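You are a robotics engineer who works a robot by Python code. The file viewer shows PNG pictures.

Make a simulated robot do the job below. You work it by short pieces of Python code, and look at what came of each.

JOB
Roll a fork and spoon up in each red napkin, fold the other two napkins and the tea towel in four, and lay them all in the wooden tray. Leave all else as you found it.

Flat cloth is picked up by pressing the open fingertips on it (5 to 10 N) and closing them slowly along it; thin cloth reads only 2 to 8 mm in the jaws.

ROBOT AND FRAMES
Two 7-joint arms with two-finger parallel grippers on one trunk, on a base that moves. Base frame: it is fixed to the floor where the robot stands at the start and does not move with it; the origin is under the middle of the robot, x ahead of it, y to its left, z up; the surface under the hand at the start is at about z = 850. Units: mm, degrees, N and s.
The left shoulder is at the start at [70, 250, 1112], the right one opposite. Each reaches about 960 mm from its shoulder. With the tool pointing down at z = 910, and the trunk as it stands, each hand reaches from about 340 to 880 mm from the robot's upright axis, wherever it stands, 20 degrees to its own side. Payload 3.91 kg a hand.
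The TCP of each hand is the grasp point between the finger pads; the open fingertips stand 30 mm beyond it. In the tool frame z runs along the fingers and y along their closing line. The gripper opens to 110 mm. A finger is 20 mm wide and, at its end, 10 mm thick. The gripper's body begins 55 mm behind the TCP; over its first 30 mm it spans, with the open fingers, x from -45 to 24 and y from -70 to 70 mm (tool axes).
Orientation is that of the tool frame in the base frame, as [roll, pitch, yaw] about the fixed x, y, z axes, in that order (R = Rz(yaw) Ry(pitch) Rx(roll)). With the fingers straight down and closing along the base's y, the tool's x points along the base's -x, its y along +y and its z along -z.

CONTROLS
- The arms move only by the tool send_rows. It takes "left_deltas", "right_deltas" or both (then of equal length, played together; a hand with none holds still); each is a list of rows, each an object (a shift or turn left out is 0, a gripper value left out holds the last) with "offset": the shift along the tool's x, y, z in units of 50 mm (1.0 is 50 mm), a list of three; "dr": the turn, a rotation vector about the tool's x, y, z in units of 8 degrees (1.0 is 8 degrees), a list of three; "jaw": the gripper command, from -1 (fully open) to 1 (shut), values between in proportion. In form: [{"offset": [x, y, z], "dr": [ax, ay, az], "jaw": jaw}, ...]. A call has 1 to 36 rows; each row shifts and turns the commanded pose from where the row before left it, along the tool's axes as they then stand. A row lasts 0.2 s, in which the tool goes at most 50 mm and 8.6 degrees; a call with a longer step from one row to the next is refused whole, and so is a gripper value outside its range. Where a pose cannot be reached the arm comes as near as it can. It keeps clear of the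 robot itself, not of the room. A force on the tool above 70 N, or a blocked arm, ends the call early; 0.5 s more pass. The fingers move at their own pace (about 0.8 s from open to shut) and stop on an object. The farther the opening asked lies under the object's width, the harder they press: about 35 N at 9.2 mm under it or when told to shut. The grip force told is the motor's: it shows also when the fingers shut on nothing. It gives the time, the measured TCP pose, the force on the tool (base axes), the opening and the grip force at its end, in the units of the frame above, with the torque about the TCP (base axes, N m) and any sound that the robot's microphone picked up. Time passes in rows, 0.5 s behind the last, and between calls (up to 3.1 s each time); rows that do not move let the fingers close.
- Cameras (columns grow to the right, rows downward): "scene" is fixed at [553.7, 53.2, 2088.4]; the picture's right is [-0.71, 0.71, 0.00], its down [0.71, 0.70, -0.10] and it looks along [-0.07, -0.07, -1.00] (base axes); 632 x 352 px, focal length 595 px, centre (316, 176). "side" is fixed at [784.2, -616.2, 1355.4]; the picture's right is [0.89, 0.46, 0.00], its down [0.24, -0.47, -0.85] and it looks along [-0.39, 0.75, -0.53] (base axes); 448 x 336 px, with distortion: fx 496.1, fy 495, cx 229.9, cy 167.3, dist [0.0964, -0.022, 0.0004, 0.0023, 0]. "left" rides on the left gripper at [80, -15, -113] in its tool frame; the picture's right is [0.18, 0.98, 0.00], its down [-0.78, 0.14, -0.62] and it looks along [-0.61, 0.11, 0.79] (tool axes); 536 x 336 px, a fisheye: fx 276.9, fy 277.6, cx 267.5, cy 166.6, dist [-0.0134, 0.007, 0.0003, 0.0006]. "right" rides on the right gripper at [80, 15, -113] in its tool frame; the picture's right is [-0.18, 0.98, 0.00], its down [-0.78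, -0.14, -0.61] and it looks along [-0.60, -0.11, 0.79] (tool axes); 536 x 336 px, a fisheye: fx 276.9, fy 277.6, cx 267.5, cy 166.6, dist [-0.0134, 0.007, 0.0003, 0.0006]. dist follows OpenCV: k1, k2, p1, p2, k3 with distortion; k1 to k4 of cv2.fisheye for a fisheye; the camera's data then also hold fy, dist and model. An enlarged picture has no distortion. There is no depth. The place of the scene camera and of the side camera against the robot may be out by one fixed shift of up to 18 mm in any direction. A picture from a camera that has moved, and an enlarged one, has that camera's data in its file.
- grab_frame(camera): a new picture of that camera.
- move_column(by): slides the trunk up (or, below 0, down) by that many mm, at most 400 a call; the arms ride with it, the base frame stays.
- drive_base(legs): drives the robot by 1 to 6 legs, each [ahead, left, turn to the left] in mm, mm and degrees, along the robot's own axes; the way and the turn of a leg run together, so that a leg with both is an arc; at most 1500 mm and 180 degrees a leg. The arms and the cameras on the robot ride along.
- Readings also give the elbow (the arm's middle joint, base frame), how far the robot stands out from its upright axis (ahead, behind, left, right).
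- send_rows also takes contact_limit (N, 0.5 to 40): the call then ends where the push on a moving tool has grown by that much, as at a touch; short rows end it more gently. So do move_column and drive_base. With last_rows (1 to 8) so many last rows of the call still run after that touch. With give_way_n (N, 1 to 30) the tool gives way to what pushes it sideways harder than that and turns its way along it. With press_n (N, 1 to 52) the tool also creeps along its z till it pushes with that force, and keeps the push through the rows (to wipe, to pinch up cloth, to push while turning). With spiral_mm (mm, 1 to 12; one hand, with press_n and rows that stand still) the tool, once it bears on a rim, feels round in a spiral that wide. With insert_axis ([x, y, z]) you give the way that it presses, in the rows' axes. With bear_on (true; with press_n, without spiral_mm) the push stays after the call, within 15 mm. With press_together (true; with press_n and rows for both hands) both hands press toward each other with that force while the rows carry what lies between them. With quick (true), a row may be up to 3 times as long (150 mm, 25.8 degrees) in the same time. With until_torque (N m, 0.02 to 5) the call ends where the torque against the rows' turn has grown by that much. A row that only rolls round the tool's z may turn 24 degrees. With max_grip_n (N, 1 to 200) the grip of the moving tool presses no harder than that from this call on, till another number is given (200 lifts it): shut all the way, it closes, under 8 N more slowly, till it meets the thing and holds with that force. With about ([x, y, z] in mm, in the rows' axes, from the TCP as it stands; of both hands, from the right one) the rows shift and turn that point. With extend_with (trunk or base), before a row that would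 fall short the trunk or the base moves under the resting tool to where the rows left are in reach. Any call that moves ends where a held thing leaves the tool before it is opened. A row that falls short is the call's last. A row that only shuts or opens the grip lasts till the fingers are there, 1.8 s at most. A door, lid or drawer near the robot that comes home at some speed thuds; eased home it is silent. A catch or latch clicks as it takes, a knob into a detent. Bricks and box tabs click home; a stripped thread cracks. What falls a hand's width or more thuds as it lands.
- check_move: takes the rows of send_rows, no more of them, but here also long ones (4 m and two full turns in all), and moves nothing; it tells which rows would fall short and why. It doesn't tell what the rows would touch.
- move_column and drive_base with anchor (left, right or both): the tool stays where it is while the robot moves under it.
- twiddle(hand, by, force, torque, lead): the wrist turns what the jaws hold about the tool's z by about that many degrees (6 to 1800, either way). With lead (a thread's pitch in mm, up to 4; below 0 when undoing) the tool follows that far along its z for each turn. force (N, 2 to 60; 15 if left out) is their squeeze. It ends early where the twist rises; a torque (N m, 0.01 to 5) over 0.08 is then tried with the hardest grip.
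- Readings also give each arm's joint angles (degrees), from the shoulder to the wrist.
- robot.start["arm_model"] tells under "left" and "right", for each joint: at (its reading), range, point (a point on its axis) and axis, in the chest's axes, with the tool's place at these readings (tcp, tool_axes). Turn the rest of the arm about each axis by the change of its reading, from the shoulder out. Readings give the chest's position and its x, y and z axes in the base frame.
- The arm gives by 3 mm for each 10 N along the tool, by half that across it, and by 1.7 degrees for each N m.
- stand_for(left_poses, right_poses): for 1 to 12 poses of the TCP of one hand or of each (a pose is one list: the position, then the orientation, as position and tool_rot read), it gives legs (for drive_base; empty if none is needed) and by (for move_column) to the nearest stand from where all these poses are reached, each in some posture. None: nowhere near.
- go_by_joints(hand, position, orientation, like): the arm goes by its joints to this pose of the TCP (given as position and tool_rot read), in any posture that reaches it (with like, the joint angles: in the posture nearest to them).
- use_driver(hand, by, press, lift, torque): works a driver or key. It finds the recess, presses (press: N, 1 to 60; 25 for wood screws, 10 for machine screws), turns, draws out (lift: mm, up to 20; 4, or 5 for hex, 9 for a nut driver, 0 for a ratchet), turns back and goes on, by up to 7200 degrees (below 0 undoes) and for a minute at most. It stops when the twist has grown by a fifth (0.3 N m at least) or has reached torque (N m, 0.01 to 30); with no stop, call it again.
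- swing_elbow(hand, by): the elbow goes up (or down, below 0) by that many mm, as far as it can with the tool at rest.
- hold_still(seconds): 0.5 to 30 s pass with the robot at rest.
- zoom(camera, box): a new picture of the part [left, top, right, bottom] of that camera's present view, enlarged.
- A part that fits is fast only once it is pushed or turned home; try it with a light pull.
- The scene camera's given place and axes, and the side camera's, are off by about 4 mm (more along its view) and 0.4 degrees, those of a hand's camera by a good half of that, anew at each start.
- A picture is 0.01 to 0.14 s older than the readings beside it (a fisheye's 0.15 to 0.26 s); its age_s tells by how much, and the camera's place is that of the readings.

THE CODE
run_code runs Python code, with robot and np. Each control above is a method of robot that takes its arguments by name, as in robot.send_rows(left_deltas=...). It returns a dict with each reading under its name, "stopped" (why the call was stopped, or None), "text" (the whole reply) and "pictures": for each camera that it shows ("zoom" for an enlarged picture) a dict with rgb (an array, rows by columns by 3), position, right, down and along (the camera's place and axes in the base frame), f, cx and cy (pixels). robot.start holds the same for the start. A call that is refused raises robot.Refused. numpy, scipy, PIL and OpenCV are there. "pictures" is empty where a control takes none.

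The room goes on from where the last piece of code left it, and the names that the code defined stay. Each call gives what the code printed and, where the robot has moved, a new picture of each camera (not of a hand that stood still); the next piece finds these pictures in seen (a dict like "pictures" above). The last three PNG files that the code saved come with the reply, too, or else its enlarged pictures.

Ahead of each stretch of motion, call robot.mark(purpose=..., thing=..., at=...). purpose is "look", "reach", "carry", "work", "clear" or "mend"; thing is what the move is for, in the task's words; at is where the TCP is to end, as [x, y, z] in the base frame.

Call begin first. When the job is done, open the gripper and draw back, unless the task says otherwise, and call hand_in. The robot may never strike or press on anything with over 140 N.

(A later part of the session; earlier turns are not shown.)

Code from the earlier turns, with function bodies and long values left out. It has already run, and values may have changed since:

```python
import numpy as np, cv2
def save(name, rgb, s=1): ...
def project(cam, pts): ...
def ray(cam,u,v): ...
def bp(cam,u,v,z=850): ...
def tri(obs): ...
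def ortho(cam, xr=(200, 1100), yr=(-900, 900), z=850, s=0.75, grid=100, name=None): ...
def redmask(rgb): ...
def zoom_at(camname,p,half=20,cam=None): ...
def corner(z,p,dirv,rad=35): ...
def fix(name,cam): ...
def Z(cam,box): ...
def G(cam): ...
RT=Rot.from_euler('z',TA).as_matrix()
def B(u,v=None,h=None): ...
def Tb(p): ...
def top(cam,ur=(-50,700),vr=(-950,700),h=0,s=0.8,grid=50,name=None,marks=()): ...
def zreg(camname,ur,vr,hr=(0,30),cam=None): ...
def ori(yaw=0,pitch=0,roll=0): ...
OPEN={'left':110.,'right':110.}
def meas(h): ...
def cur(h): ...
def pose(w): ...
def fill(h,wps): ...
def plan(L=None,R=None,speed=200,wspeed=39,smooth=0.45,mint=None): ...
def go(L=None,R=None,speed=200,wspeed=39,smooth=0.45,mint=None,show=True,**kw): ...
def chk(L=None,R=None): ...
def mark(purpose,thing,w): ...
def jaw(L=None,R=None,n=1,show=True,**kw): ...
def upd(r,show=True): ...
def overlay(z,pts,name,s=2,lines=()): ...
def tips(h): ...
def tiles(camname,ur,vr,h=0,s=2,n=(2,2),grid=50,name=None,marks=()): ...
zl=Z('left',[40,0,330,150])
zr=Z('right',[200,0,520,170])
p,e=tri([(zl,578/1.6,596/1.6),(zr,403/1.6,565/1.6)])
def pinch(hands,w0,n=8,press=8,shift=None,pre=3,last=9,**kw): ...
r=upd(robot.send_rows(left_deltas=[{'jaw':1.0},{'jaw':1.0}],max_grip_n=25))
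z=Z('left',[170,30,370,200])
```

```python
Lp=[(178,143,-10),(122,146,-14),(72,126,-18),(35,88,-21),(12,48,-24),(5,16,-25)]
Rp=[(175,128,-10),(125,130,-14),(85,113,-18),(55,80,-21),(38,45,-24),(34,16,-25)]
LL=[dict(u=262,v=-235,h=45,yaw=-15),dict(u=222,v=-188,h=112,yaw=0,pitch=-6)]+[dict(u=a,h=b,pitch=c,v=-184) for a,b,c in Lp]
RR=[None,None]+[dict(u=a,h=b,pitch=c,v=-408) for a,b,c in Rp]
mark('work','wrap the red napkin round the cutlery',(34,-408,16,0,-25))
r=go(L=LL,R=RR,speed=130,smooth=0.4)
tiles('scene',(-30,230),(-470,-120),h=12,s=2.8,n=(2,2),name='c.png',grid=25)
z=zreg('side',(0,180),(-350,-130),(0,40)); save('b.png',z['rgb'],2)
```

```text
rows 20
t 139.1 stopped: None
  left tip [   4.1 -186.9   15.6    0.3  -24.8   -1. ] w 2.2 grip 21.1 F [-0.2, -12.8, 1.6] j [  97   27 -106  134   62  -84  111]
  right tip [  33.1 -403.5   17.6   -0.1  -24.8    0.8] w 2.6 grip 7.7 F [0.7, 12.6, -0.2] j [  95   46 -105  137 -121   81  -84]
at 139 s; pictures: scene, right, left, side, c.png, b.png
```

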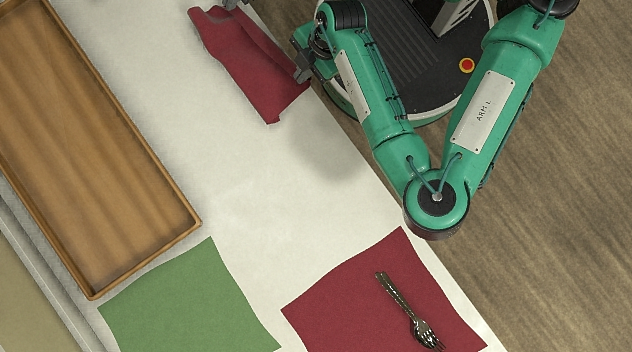

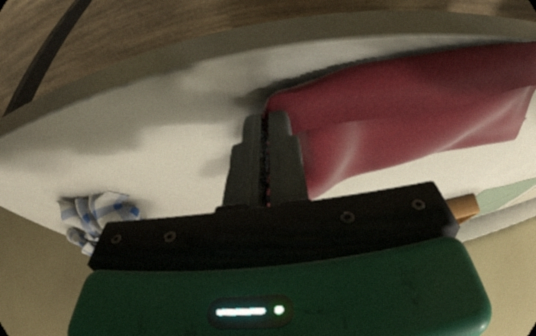

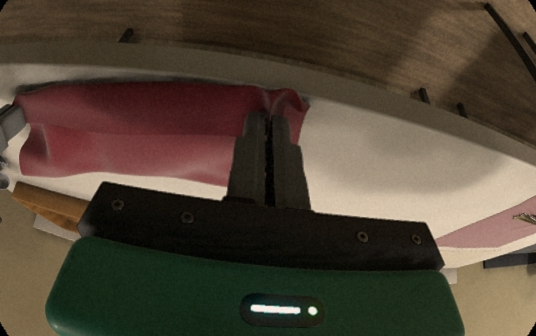

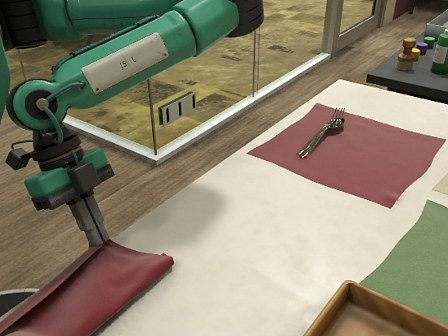

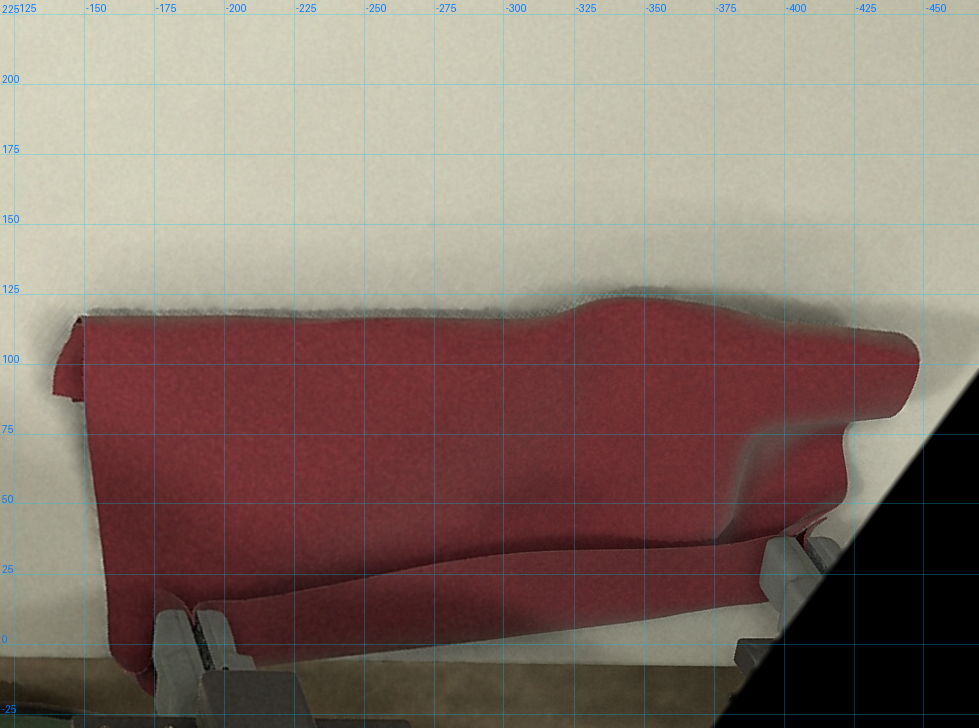

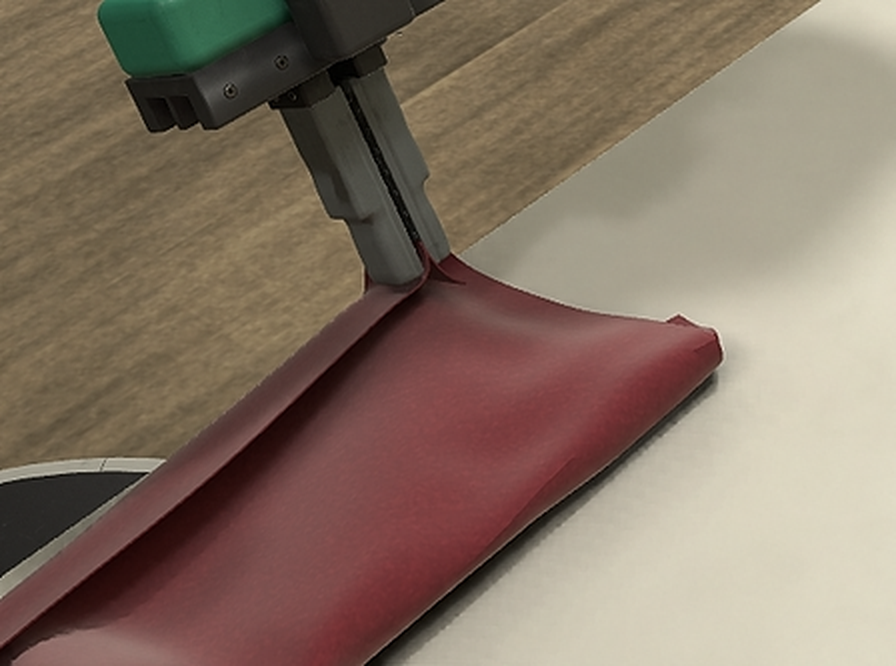

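```python
r=go(L=[dict(v=-192,h=8,roll=0),dict(w=24),dict(u=-8,h=35,pitch=-20)],R=[dict(v=-399,h=8,roll=0),dict(w=24),dict(u=22,h=35,pitch=-20)],speed=80,mint=[0.3,0.5,0.3],smooth=0.25,show=False)
mark('reach','red napkin roll',(95,-310,70,-91))
r=go(L=[dict(u=70,v=-95,h=75,yaw=-91,pitch=0,w=55)],R=[dict(u=80,v=-325,h=80,yaw=-91,pitch=0,w=62)],speed=160)
tiles('scene',(-30,180),(-470,-120),h=12,s=2.8,n=(1,2),name='a.png',grid=25)
z=zreg('left',(-20,140),(-260,-130),(0,40)); save('b.png',z['rgb'],1.8)
z=zreg('right',(-10,140),(-460,-260),(0,40)); save('c.png',z['rgb'],1.8)
```

```text
rows 15
t 145.3 stopped: None
  left tip [ 69.7 -94.4  74.4 -90.7   0.1   0.9] w 56.2 grip 0.0 F [-0.6, -0.3, 0.2] j [ 103   41 -100  115   98  -85  -18]
  right tip [  79.7 -324.7   79.9  -91.     0.    -0.7] w 62.7 grip 0.0 F [-0.3, 0.2, 0.1] j [ 96  30 -91 109 -84  90 -10]
at 145 s; pictures: scene, right, left, side, a.png, b.png, c.png
```

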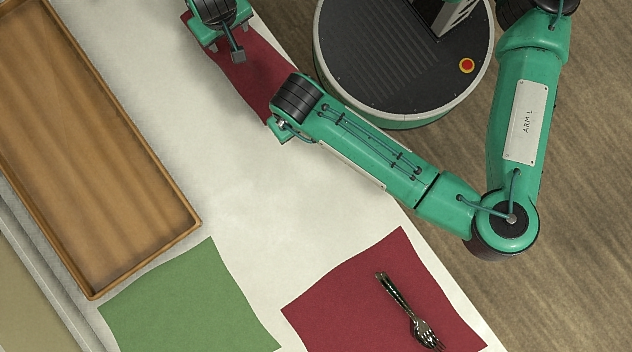

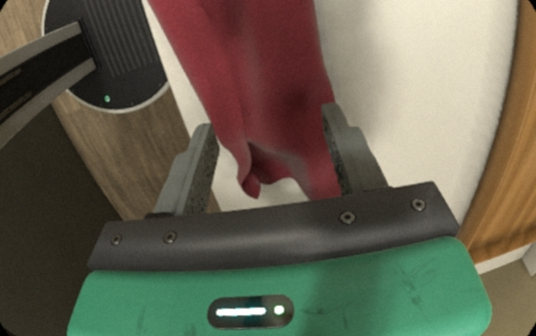

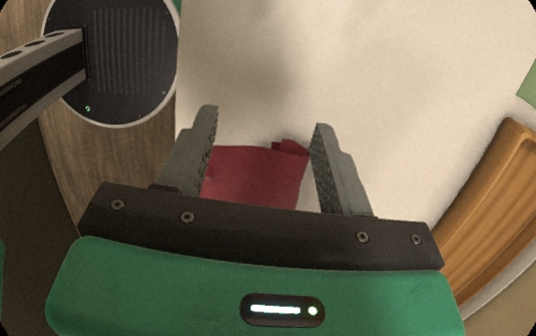

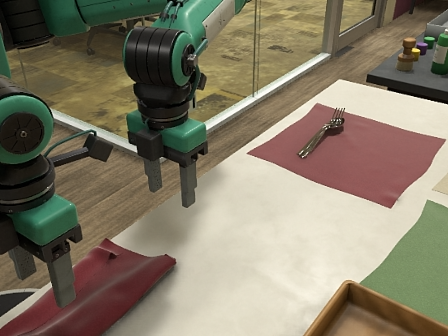

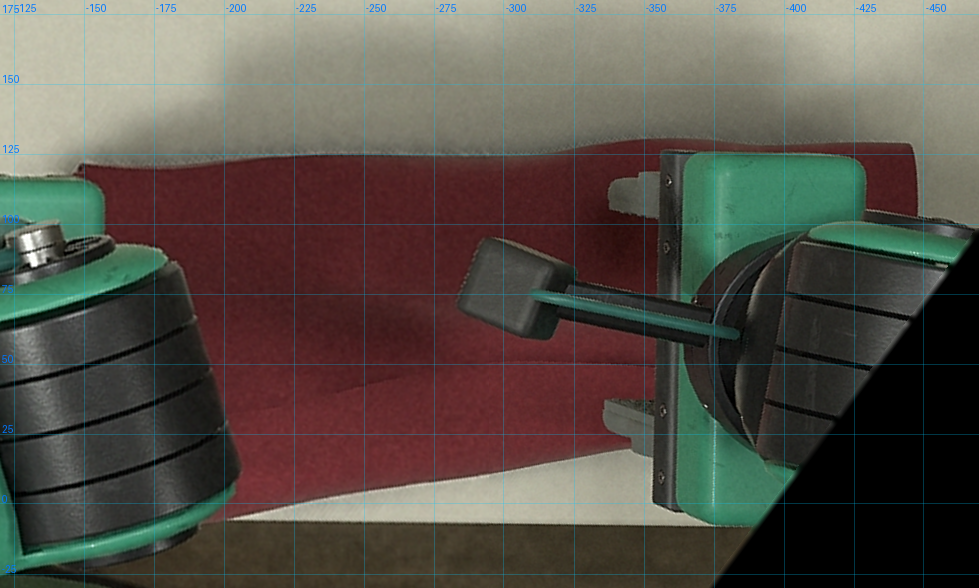

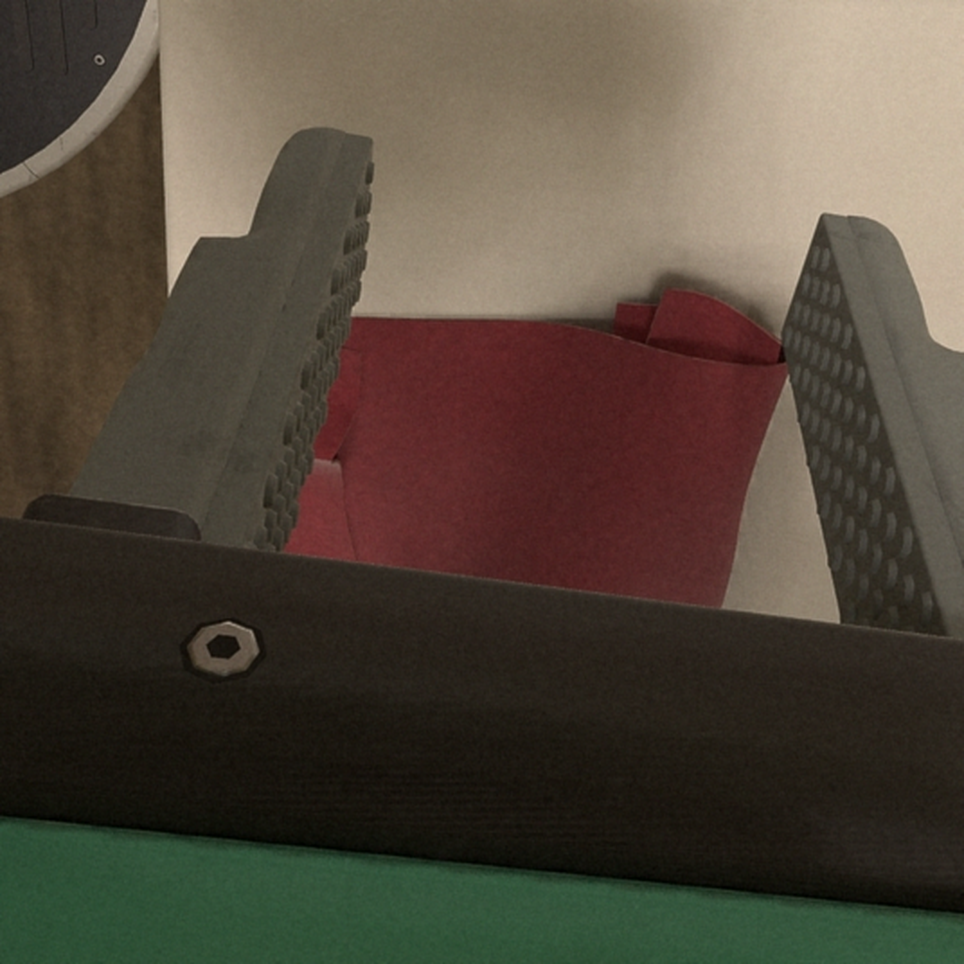

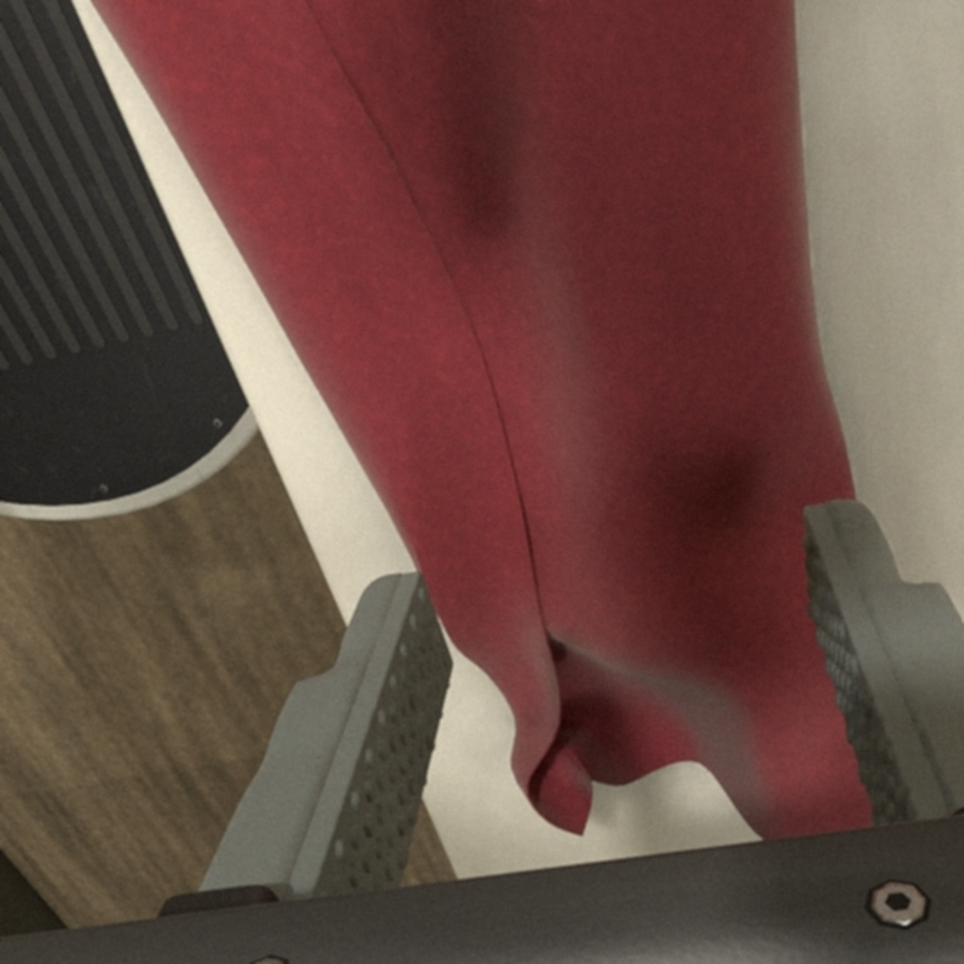

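```python
mark('reach','red napkin roll',(102,-300,2,-91))
r=go(R=[dict(u=102,v=-300,h=45,roll=0),dict(h=2.5)],speed=[120,70])
z=Z('right',[140,0,400,210]); save('a.png',z['rgb'],1.3)
r=jaw(R=0,n=7,max_grip_n=25)
z=Z('right',[140,0,400,210]); save('b.png',z['rgb'],1.3)
z=zreg('side',(0,180),(-350,-130),(0,40)); save('c.png',z['rgb'],2)
```

```text
rows 8
t 147.8 stopped: None
  left tip [ 69.7 -94.3  74.3 -90.6  -0.    0.9] w 56.2 grip 0.1 F [-0.7, -0.2, 0.3] j [ 103   41 -100  115   98  -85  -18]
  right tip [ 102.2 -300.8    2.6  -91.    -0.2   -0.3] w 62.7 grip 0.1 F [-0.3, 0.0, 0.0] j [ 90  26 -96 104 -92  84 -11]
t 160.2 stopped: None
  left tip [ 69.8 -94.2  74.3 -90.6  -0.    0.9] w 56.2 grip 0.0 F [-0.7, -0.3, 0.3] j [ 103   41 -100  115   98  -85  -18]
  right tip [ 102.1 -301.1    3.5  -90.9    0.    -0.1] w 12.5 grip 19.2 F [-0.4, 0.6, 0.8] j [ 90  26 -96 104 -91  84 -11]
at 160 s; pictures: scene, right, side, a.png, b.png, c.png
```

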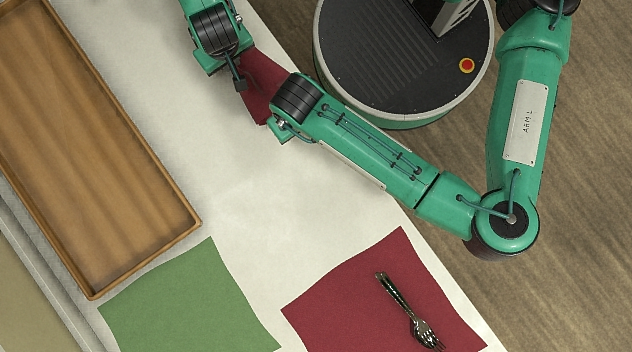

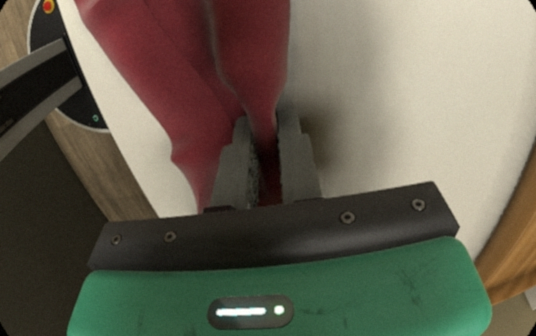

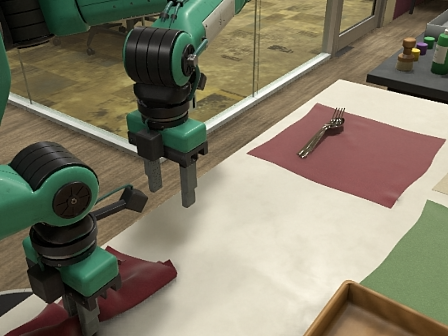

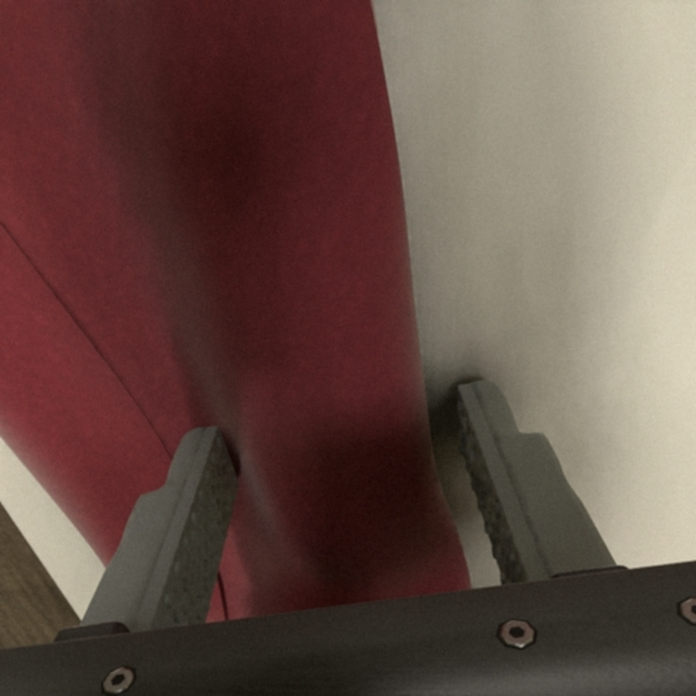

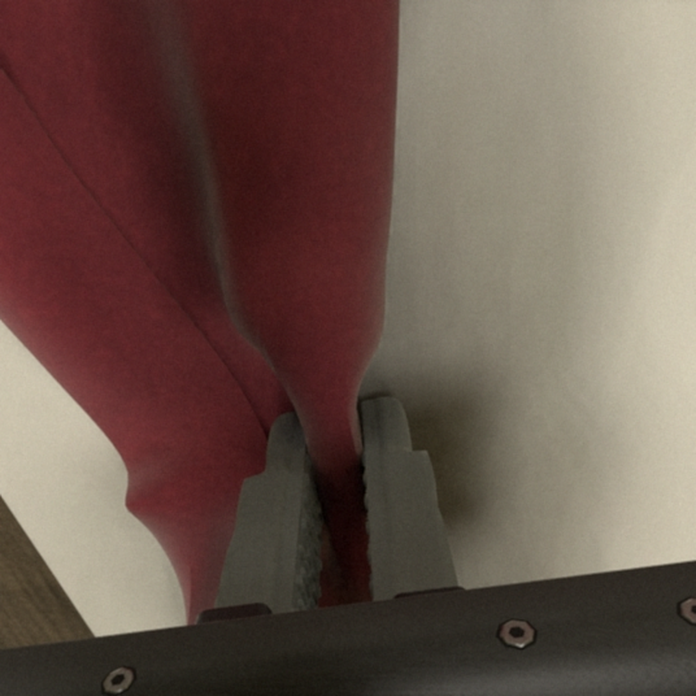

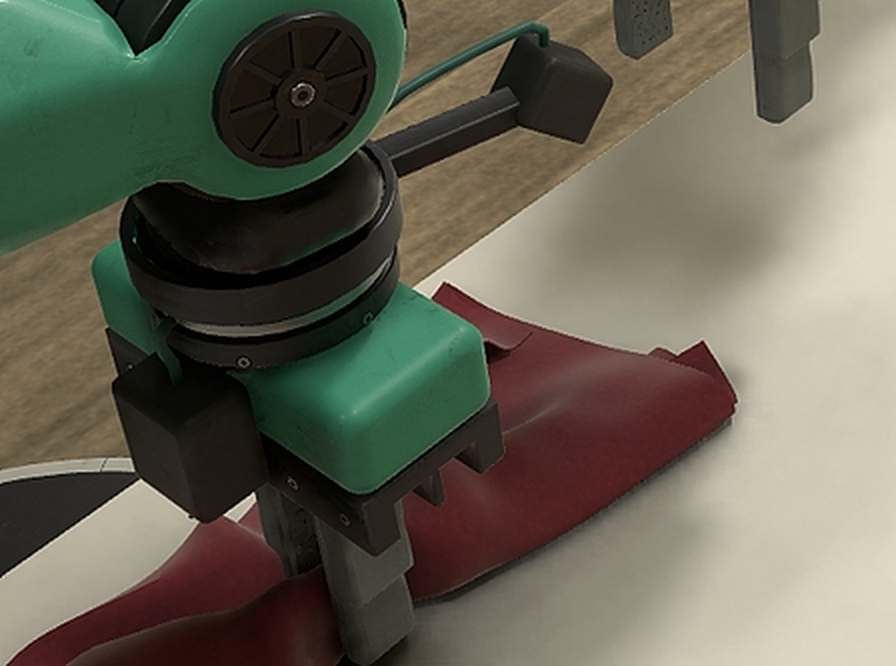

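```python
mark('work','roll up the red napkin',(150,-300,95,-91))
r=go(R=[dict(u=105,h=35),dict(u=150,h=95)],speed=[60,100])
z=zreg('side',(80,200),(-400,-130),(0,130)); save('a.png',z['rgb'],2)
z=Z('left',[130,60,430,220]); save('b.png',z['rgb'],1.6)
z=Z('right',[110,0,410,220]); save('c.png',z['rgb'],1.6)
```

```text
rows 9
t 162.5 stopped: None
  left tip [ 69.8 -94.3  74.3 -90.6  -0.    0.9] w 56.2 grip 0.2 F [-0.7, -0.3, 0.2] j [ 103   41 -100  115   98  -85  -18]
  right tip [ 150.2 -300.4   94.4  -91.    -0.2   -0.4] w 12.0 grip 20.2 F [-0.6, 0.1, -0.9] j [ 97  24 -92  95 -84  91 -18]
at 163 s; pictures: scene, right, side, a.png, b.png, c.png
```

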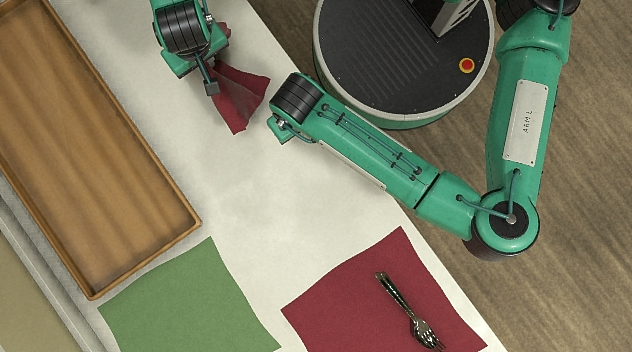

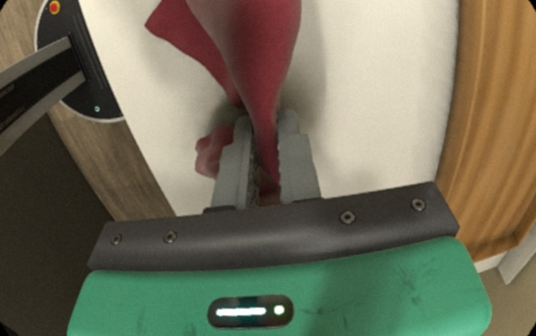

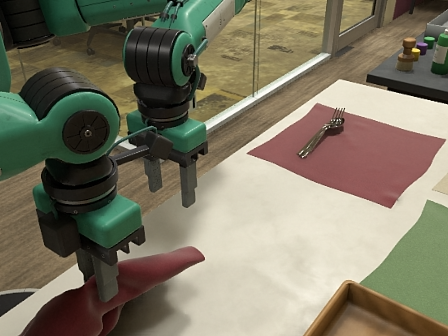

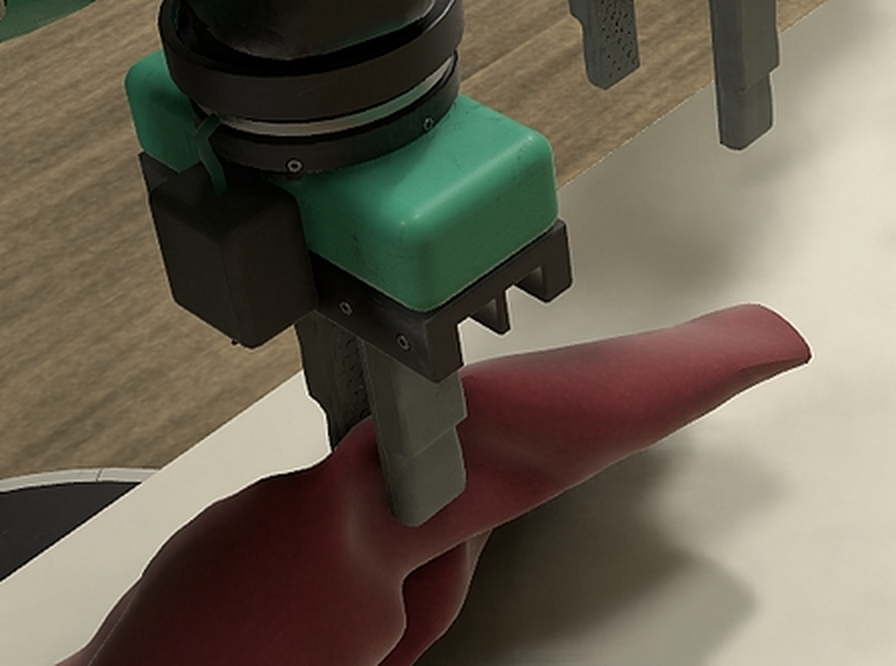

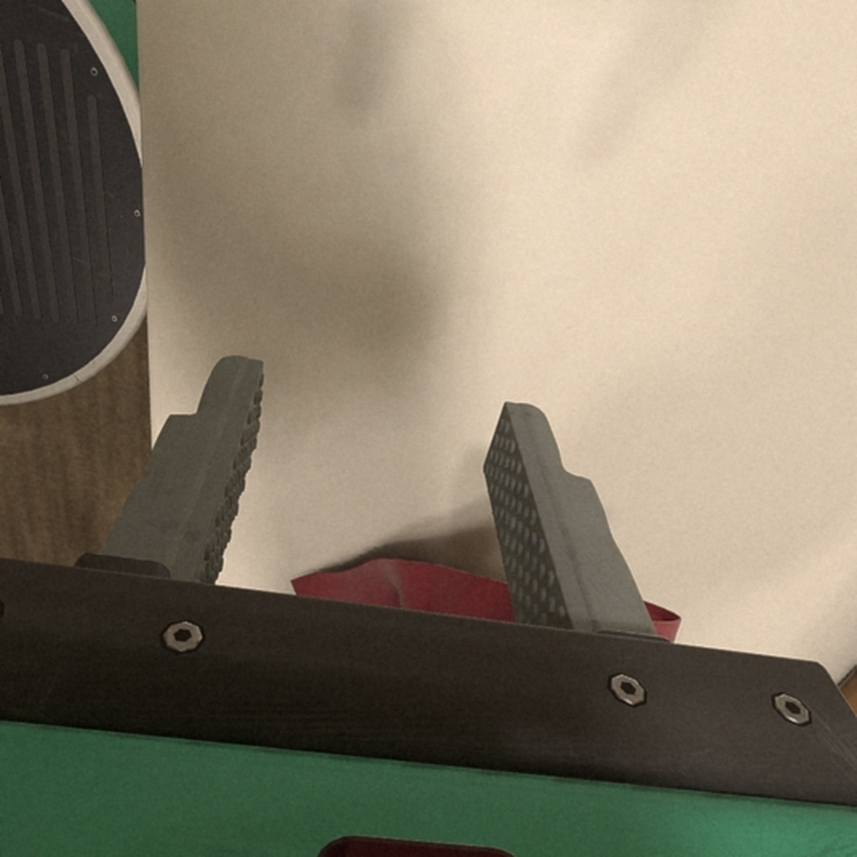

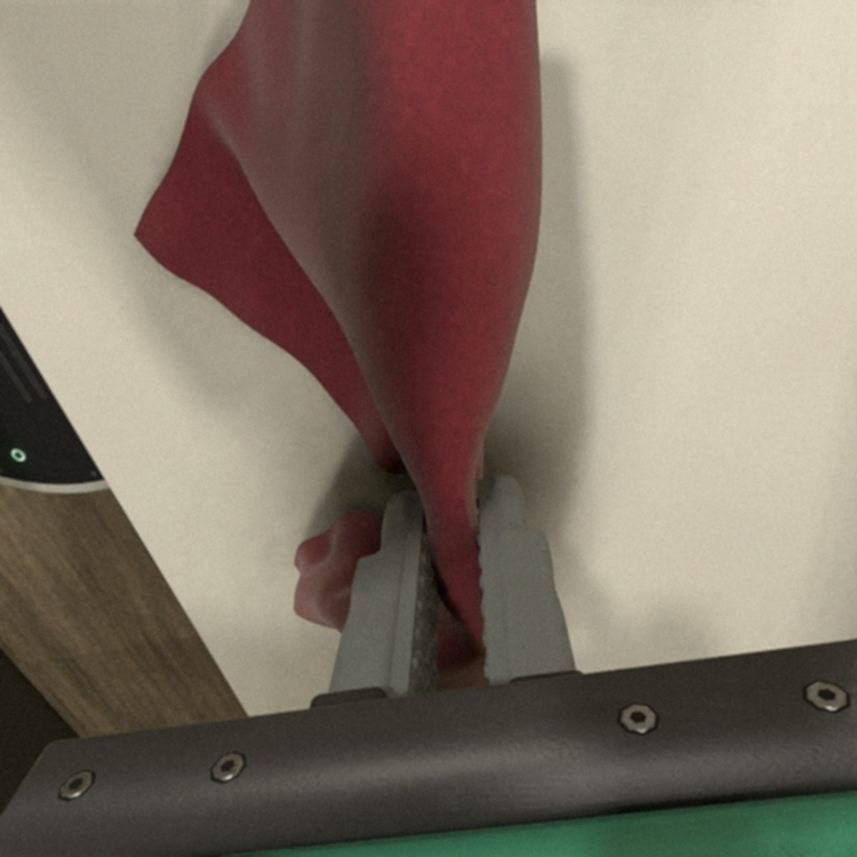

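```python
def tipat(ax,v,pitch,depth):
    # fingertip place for a tool of that pitch whose tip stands 'depth' beyond the roll's axis ax=(u,h)
    p=np.radians(pitch); return dict(u=ax[0]-depth*np.sin(p),h=ax[1]-depth*np.cos(p),v=v,pitch=pitch,roll=0)
AX=(185,120)
for pr in (50,60,70):
    print(pr); c=chk(R=[tipat(AX,-300,p,6) for p in np.linspace(0,pr,5)]+[tipat(AX,-300,pr,-60)])
for pl in (-80,-95,-105):
    print(pl); c=chk(L=[dict(u=90,v=-150,h=100,pitch=-45),tipat(AX,-262,pl,-60),tipat(AX,-262,pl,14),tipat(AX,-262,-45,14),tipat((230,100),-262,0,14),tipat((200,40),-262,25,14),tipat((170,22),-262,45,14)])
```

```text
50
right hand would fall short: row 6 (row 6: joint 3, 6 at its end (1 is at the shoulder); short by 67.0 mm and 2.0 degrees; no clear posture reaches the last pose from here; it does with the base 100.0 mm ahead and 0.0 to the left; with extend_with the robot looks for a place from which the rows are in reach)
60
right hand would fall short: row 5, 6 (row 5: joint 3, 6 at its end (1 is at the shoulder); short by 6.0 mm and 12.0 degrees; no clear posture reaches the last pose from here; it does with the base 200.0 mm ahead and 0.0 to the left; with extend_with the robot looks for a place from which the rows are in reach)
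70
right hand would fall short: row 4, 5, 6 (row 4: joint 3, 6 at its end (1 is at the shoulder); short by 3.0 mm and 4.0 degrees; no clear posture reaches the last pose from here; it does with the base 200.0 mm ahead and 0.0 to the left; with extend_with the robot looks for a place from which the rows are in reach)
-80
left hand would fall short: row 4, 5, 6, 7 (row 4: the arm would meet the other arm; short by 1.0 mm and 3.0 degrees; another posture of the arm reaches the last pose; with extend_with the robot looks for a place from which the rows are in reach)
-95
left hand would fall short: row 5, 6, 7 (row 5: the arm would meet the other arm; short by 59.0 mm and 48.0 degrees; another posture of the arm reaches the last pose; with extend_with the robot looks for a place from which the rows are in reach)
-105
left hand would fall short: row 5, 6, 7 (row 5: the arm would meet the other arm; short by 59.0 mm and 48.0 degrees; another posture of the arm reaches the last pose; with extend_with the robot looks for a place from which the rows are in reach)
at 163 s; pictures: scene, side
```

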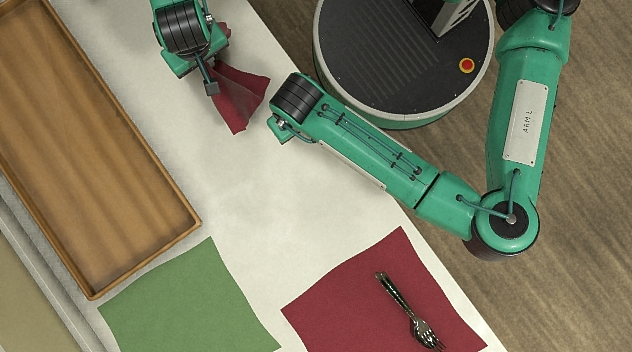

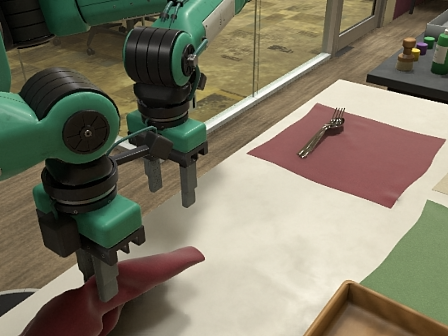

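```python
AX=(140,125); PR=45; PL=-95
Rs=[tipat(AX,-300,20,6),tipat(AX,-300,PR,6),None,None,tipat(AX,-300,PR,-30),dict(u=190,v=-420,h=200,pitch=10),dict(v=-470,pitch=0),None,None,None]
Ls=[dict(u=60,v=-150,h=100,pitch=-45),tipat(AX,-240,PL,-65),tipat(AX,-262,PL,-50),tipat(AX,-262,PL,14),None,None,tipat((170,120),-262,-45,14),tipat((230,100),-262,0,14),tipat((190,40),-262,25,14),tipat((150,22),-262,40,14)]
c=chk(L=Ls,R=Rs)
```

```text
every row is in reach
at 163 s; pictures: scene, side
```

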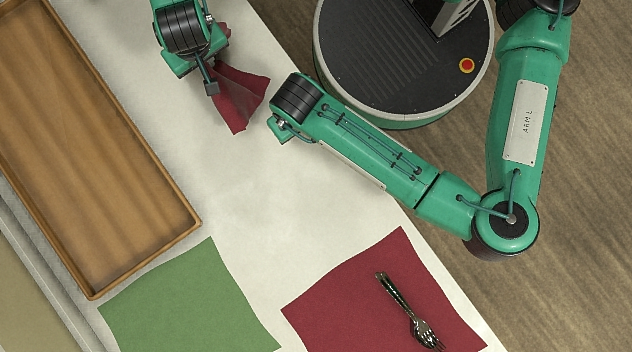

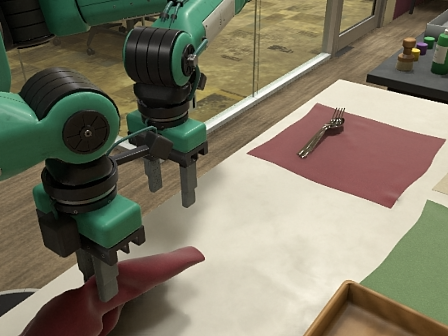

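```python
mark('work','roll up the red napkin',(80,-262,120,-91,-95))
a=tipat(AX,-262,PL,-58); a['w']=62
r=go(L=[dict(u=55,v=-160,h=100,pitch=-45,roll=0),a],R=[tipat(AX,-300,22,6),tipat(AX,-300,PR,6)],speed=150)
z=zreg('side',(60,200),(-400,-130),(0,150)); save('a.png',z['rgb'],2)
z=Z('left',[110,0,430,220]); save('b.png',z['rgb'],1.6)
z=Z('right',[110,0,410,220]); save('c.png',z['rgb'],1.6)
```

```text
rows 15
t 166.4 stopped: None
  left tip [  81.5 -262.7  120.3  -90.7  -95.5   -0.3] w 62.1 grip 0.1 F [-0.8, -3.0, 3.1] j [ 117  -16 -139  126   29 -116   67]
  right tip [ 135.7 -301.6  120.5  -90.9   44.9    0.4] w 10.0 grip 20.4 F [-1.1, 0.5, 0.4] j [  99   12 -104   62  -42  112  -36]
at 168 s; pictures: scene, right, left, side, a.png, b.png, c.png
```

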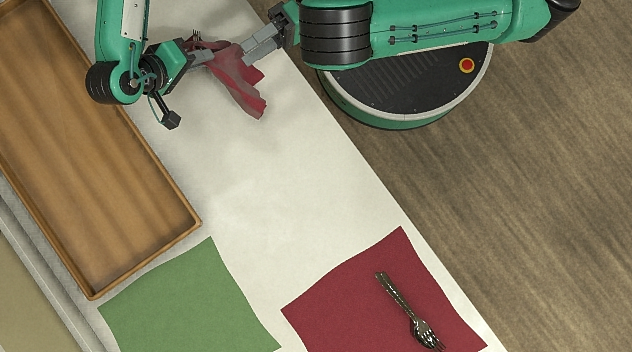

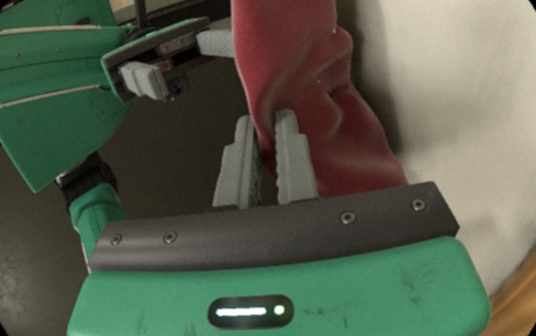

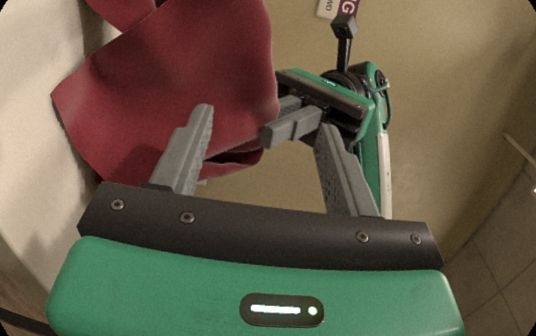

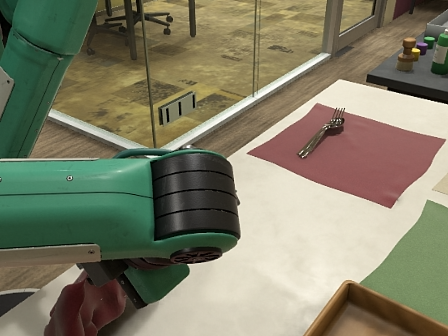

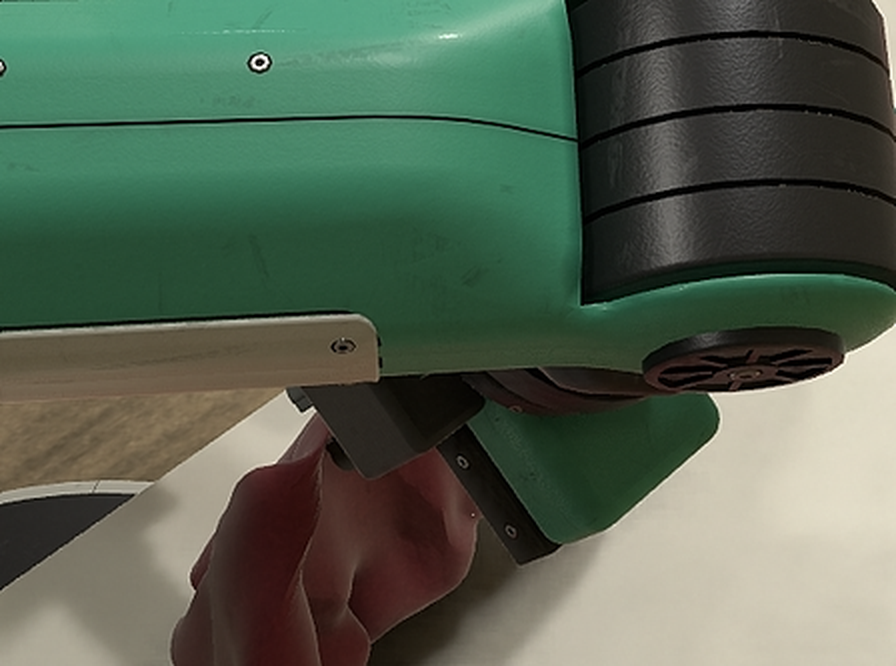

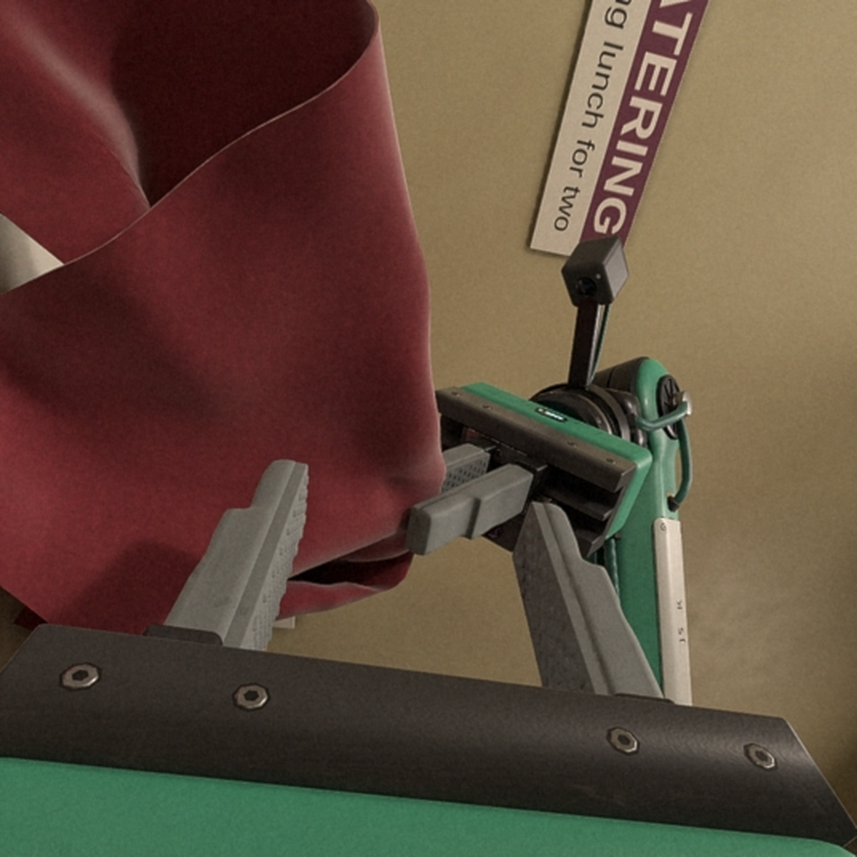

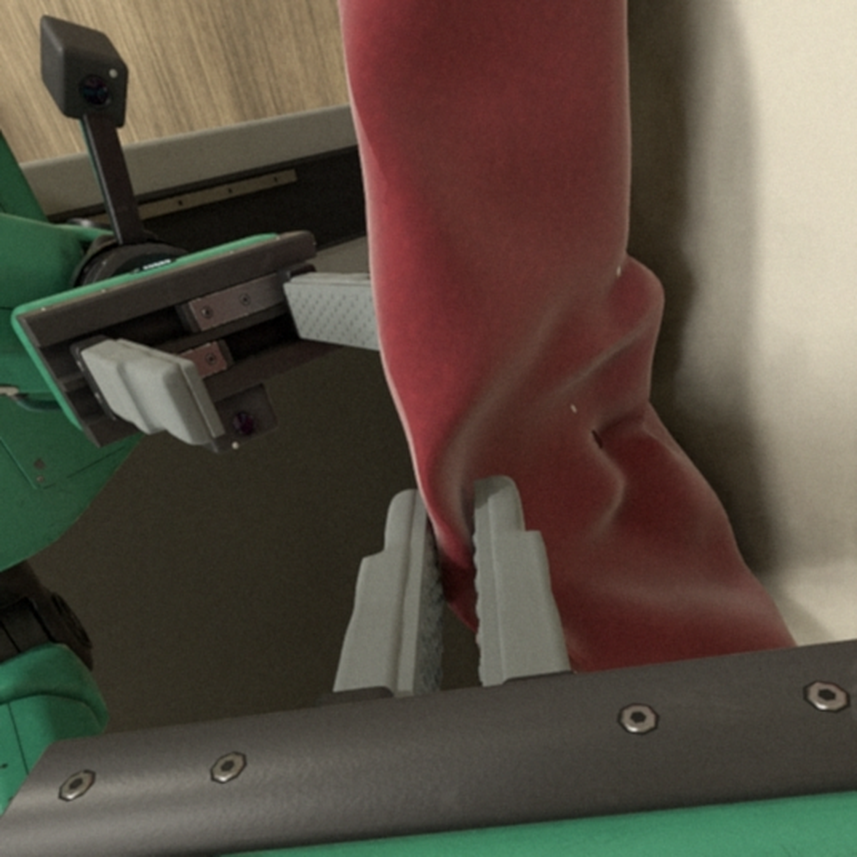

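```python
z=Z('scene',[160,10,290,130]); save('a.png',z['rgb'],2)
z=Z('left',[20,0,300,230]); save('b.png',z['rgb'],1.8)
z=Z('side',[30,250,170,336]); save('c.png',z['rgb'],2)
print(r['text'][-700:])
```

```text
8.0, 1274.2]
right_position: [484.7, -321.3, 991.7]
right_tool_rot: [-135.1, 0.4, 80.8]
right_ft_force: [-1.1, 0.5, 0.4]
right_moment: [-0.08, -0.23, 0.03]
right_gripper_width: 10.0
right_finger_force: 20.4
right_joint angles: [98.6, 12.2, -104.1, 61.5, -42.0, 112.5, -36.0]
right_elbow: [316.0, -560.0, 1168.0]
left joints allow a turn about the tool's z of: [10.0, -100.0]
right joints allow a turn about the tool's z of: [230.0, -130.0]
trunk travel left (down, up): [-547.0, 393.0]
robot x, y, heading: [-96.2, -182.8, -8.2]
stands out: [800.0, 290.0, 320.0, 400.0]
chest position: [-92.6, -185.7, 1113.0]
chest axes: [[0.9905, -0.1373, -0.0044], [0.1373, 0.9905, 0.0006], [0.0043, -0.0012, 1.0]]
at 168 s; pictures: a.png, b.png, c.png
```

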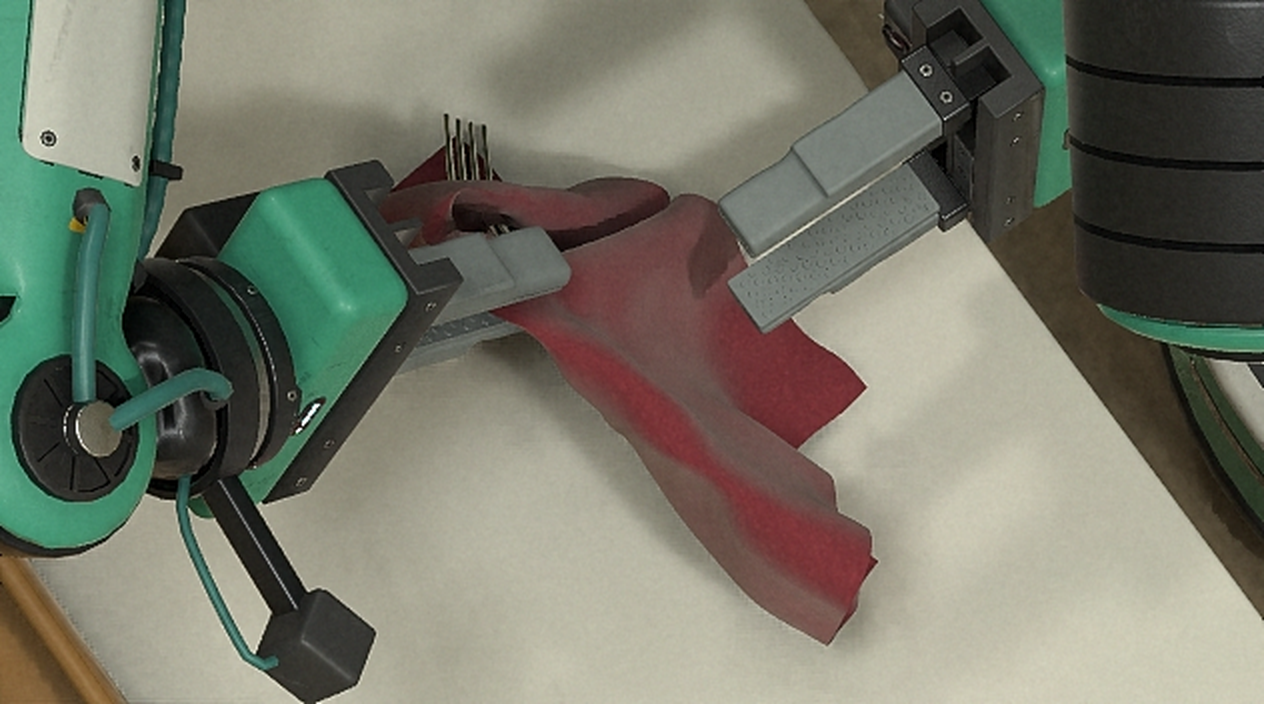

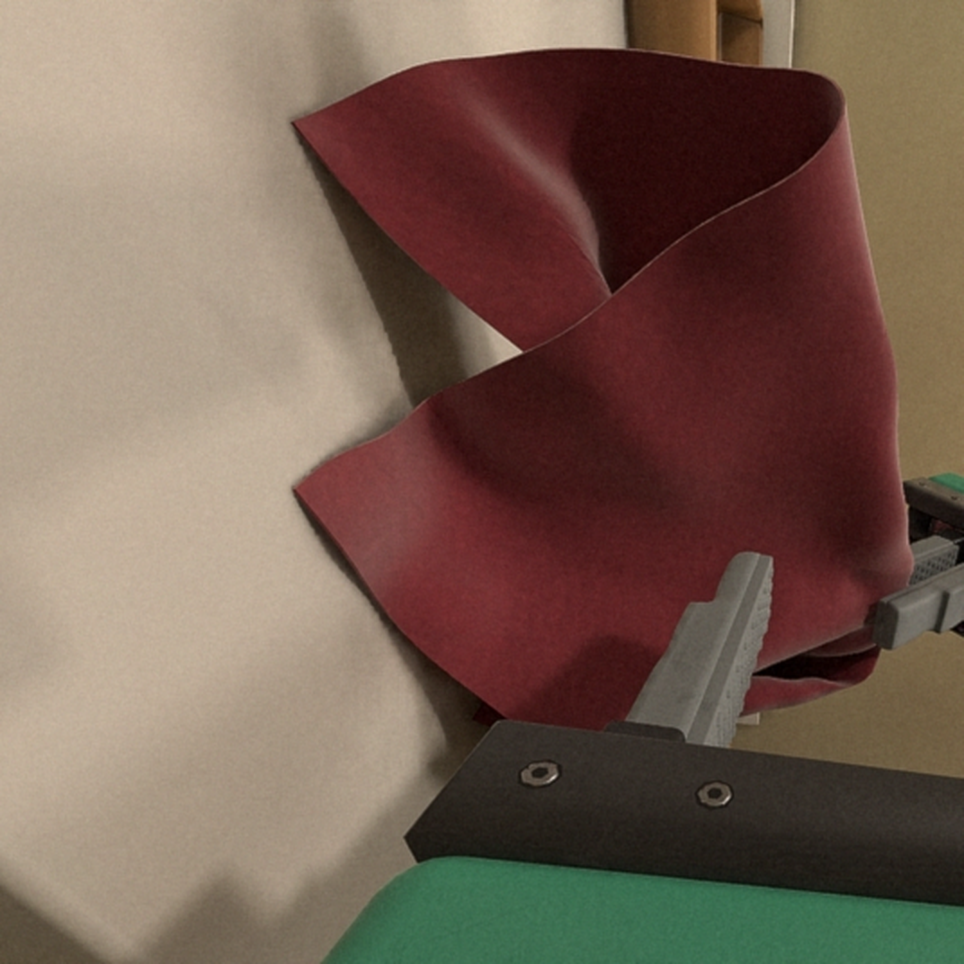

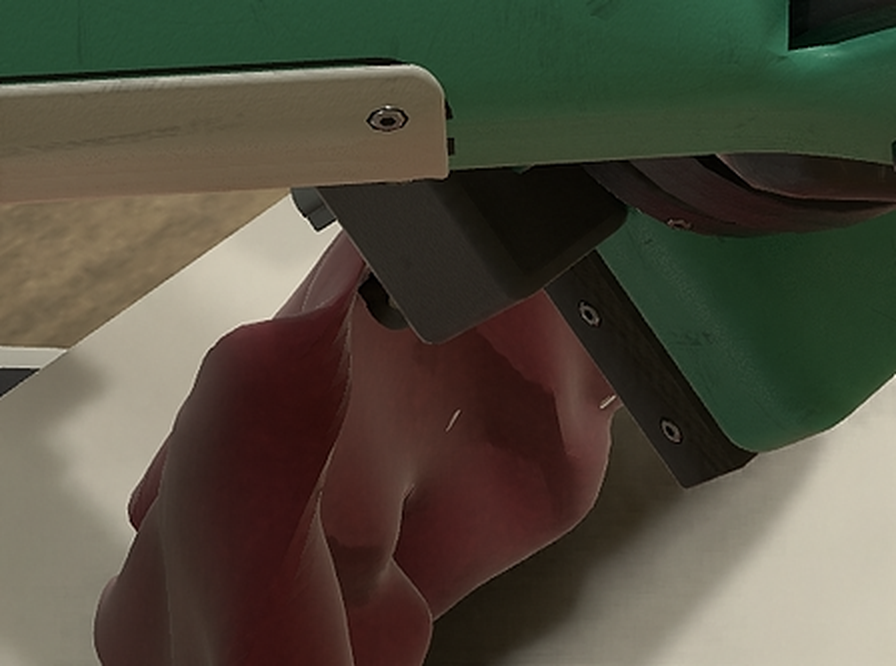

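```python
zs=Z('scene',[160,10,290,130]); zl=Z('left',[20,0,300,230])
for n,a,b in [('ridge left end',(828,643),(843,100)),('tail corner',(866,388),(295,490))]:
    p,e=tri([(zs,a[0]/2,a[1]/2),(zl,b[0]/1.8,b[1]/1.8)]); print(n,Tb(p),np.round(e,1))
for n,b in [('cornerA',(293,123)),('cornerB',(295,490))]: print(n,Tb(bp(zl,b[0]/1.8,b[1]/1.8,850)))
for n,a in [('tine1',(446,114)),('tine4',(484,125)),('shiny',(500,228)),('red tip',(443,148))]: print(n,Tb(bp(zs,a[0]/2,a[1]/2,865)))
z=Z('scene',[180,22,225,62]); save('a.png',z['rgb'],2)
z=Z('right',[270,20,430,200]); save('b.png',z['rgb'],1.8)
z=Z('left',[130,120,290,215]); save('c.png',z['rgb'],1.8)
```

```text
ridge left end [ 128.5 -154.4   95.9] [4.6 4.6]
tail corner [  58.  -237.4   -0.5] [0. 0.]
cornerA [  92.3 -183.4    0. ]
cornerB [  57.4 -237.1    0. ]
tine1 [ 120.8 -405.2   15. ]
tine4 [ 112.2 -393.7   15. ]
shiny [ 129.8 -359.4   15. ]
red tip [ 129.  -395.6   15. ]
at 168 s; pictures: a.png, b.png, c.png
```

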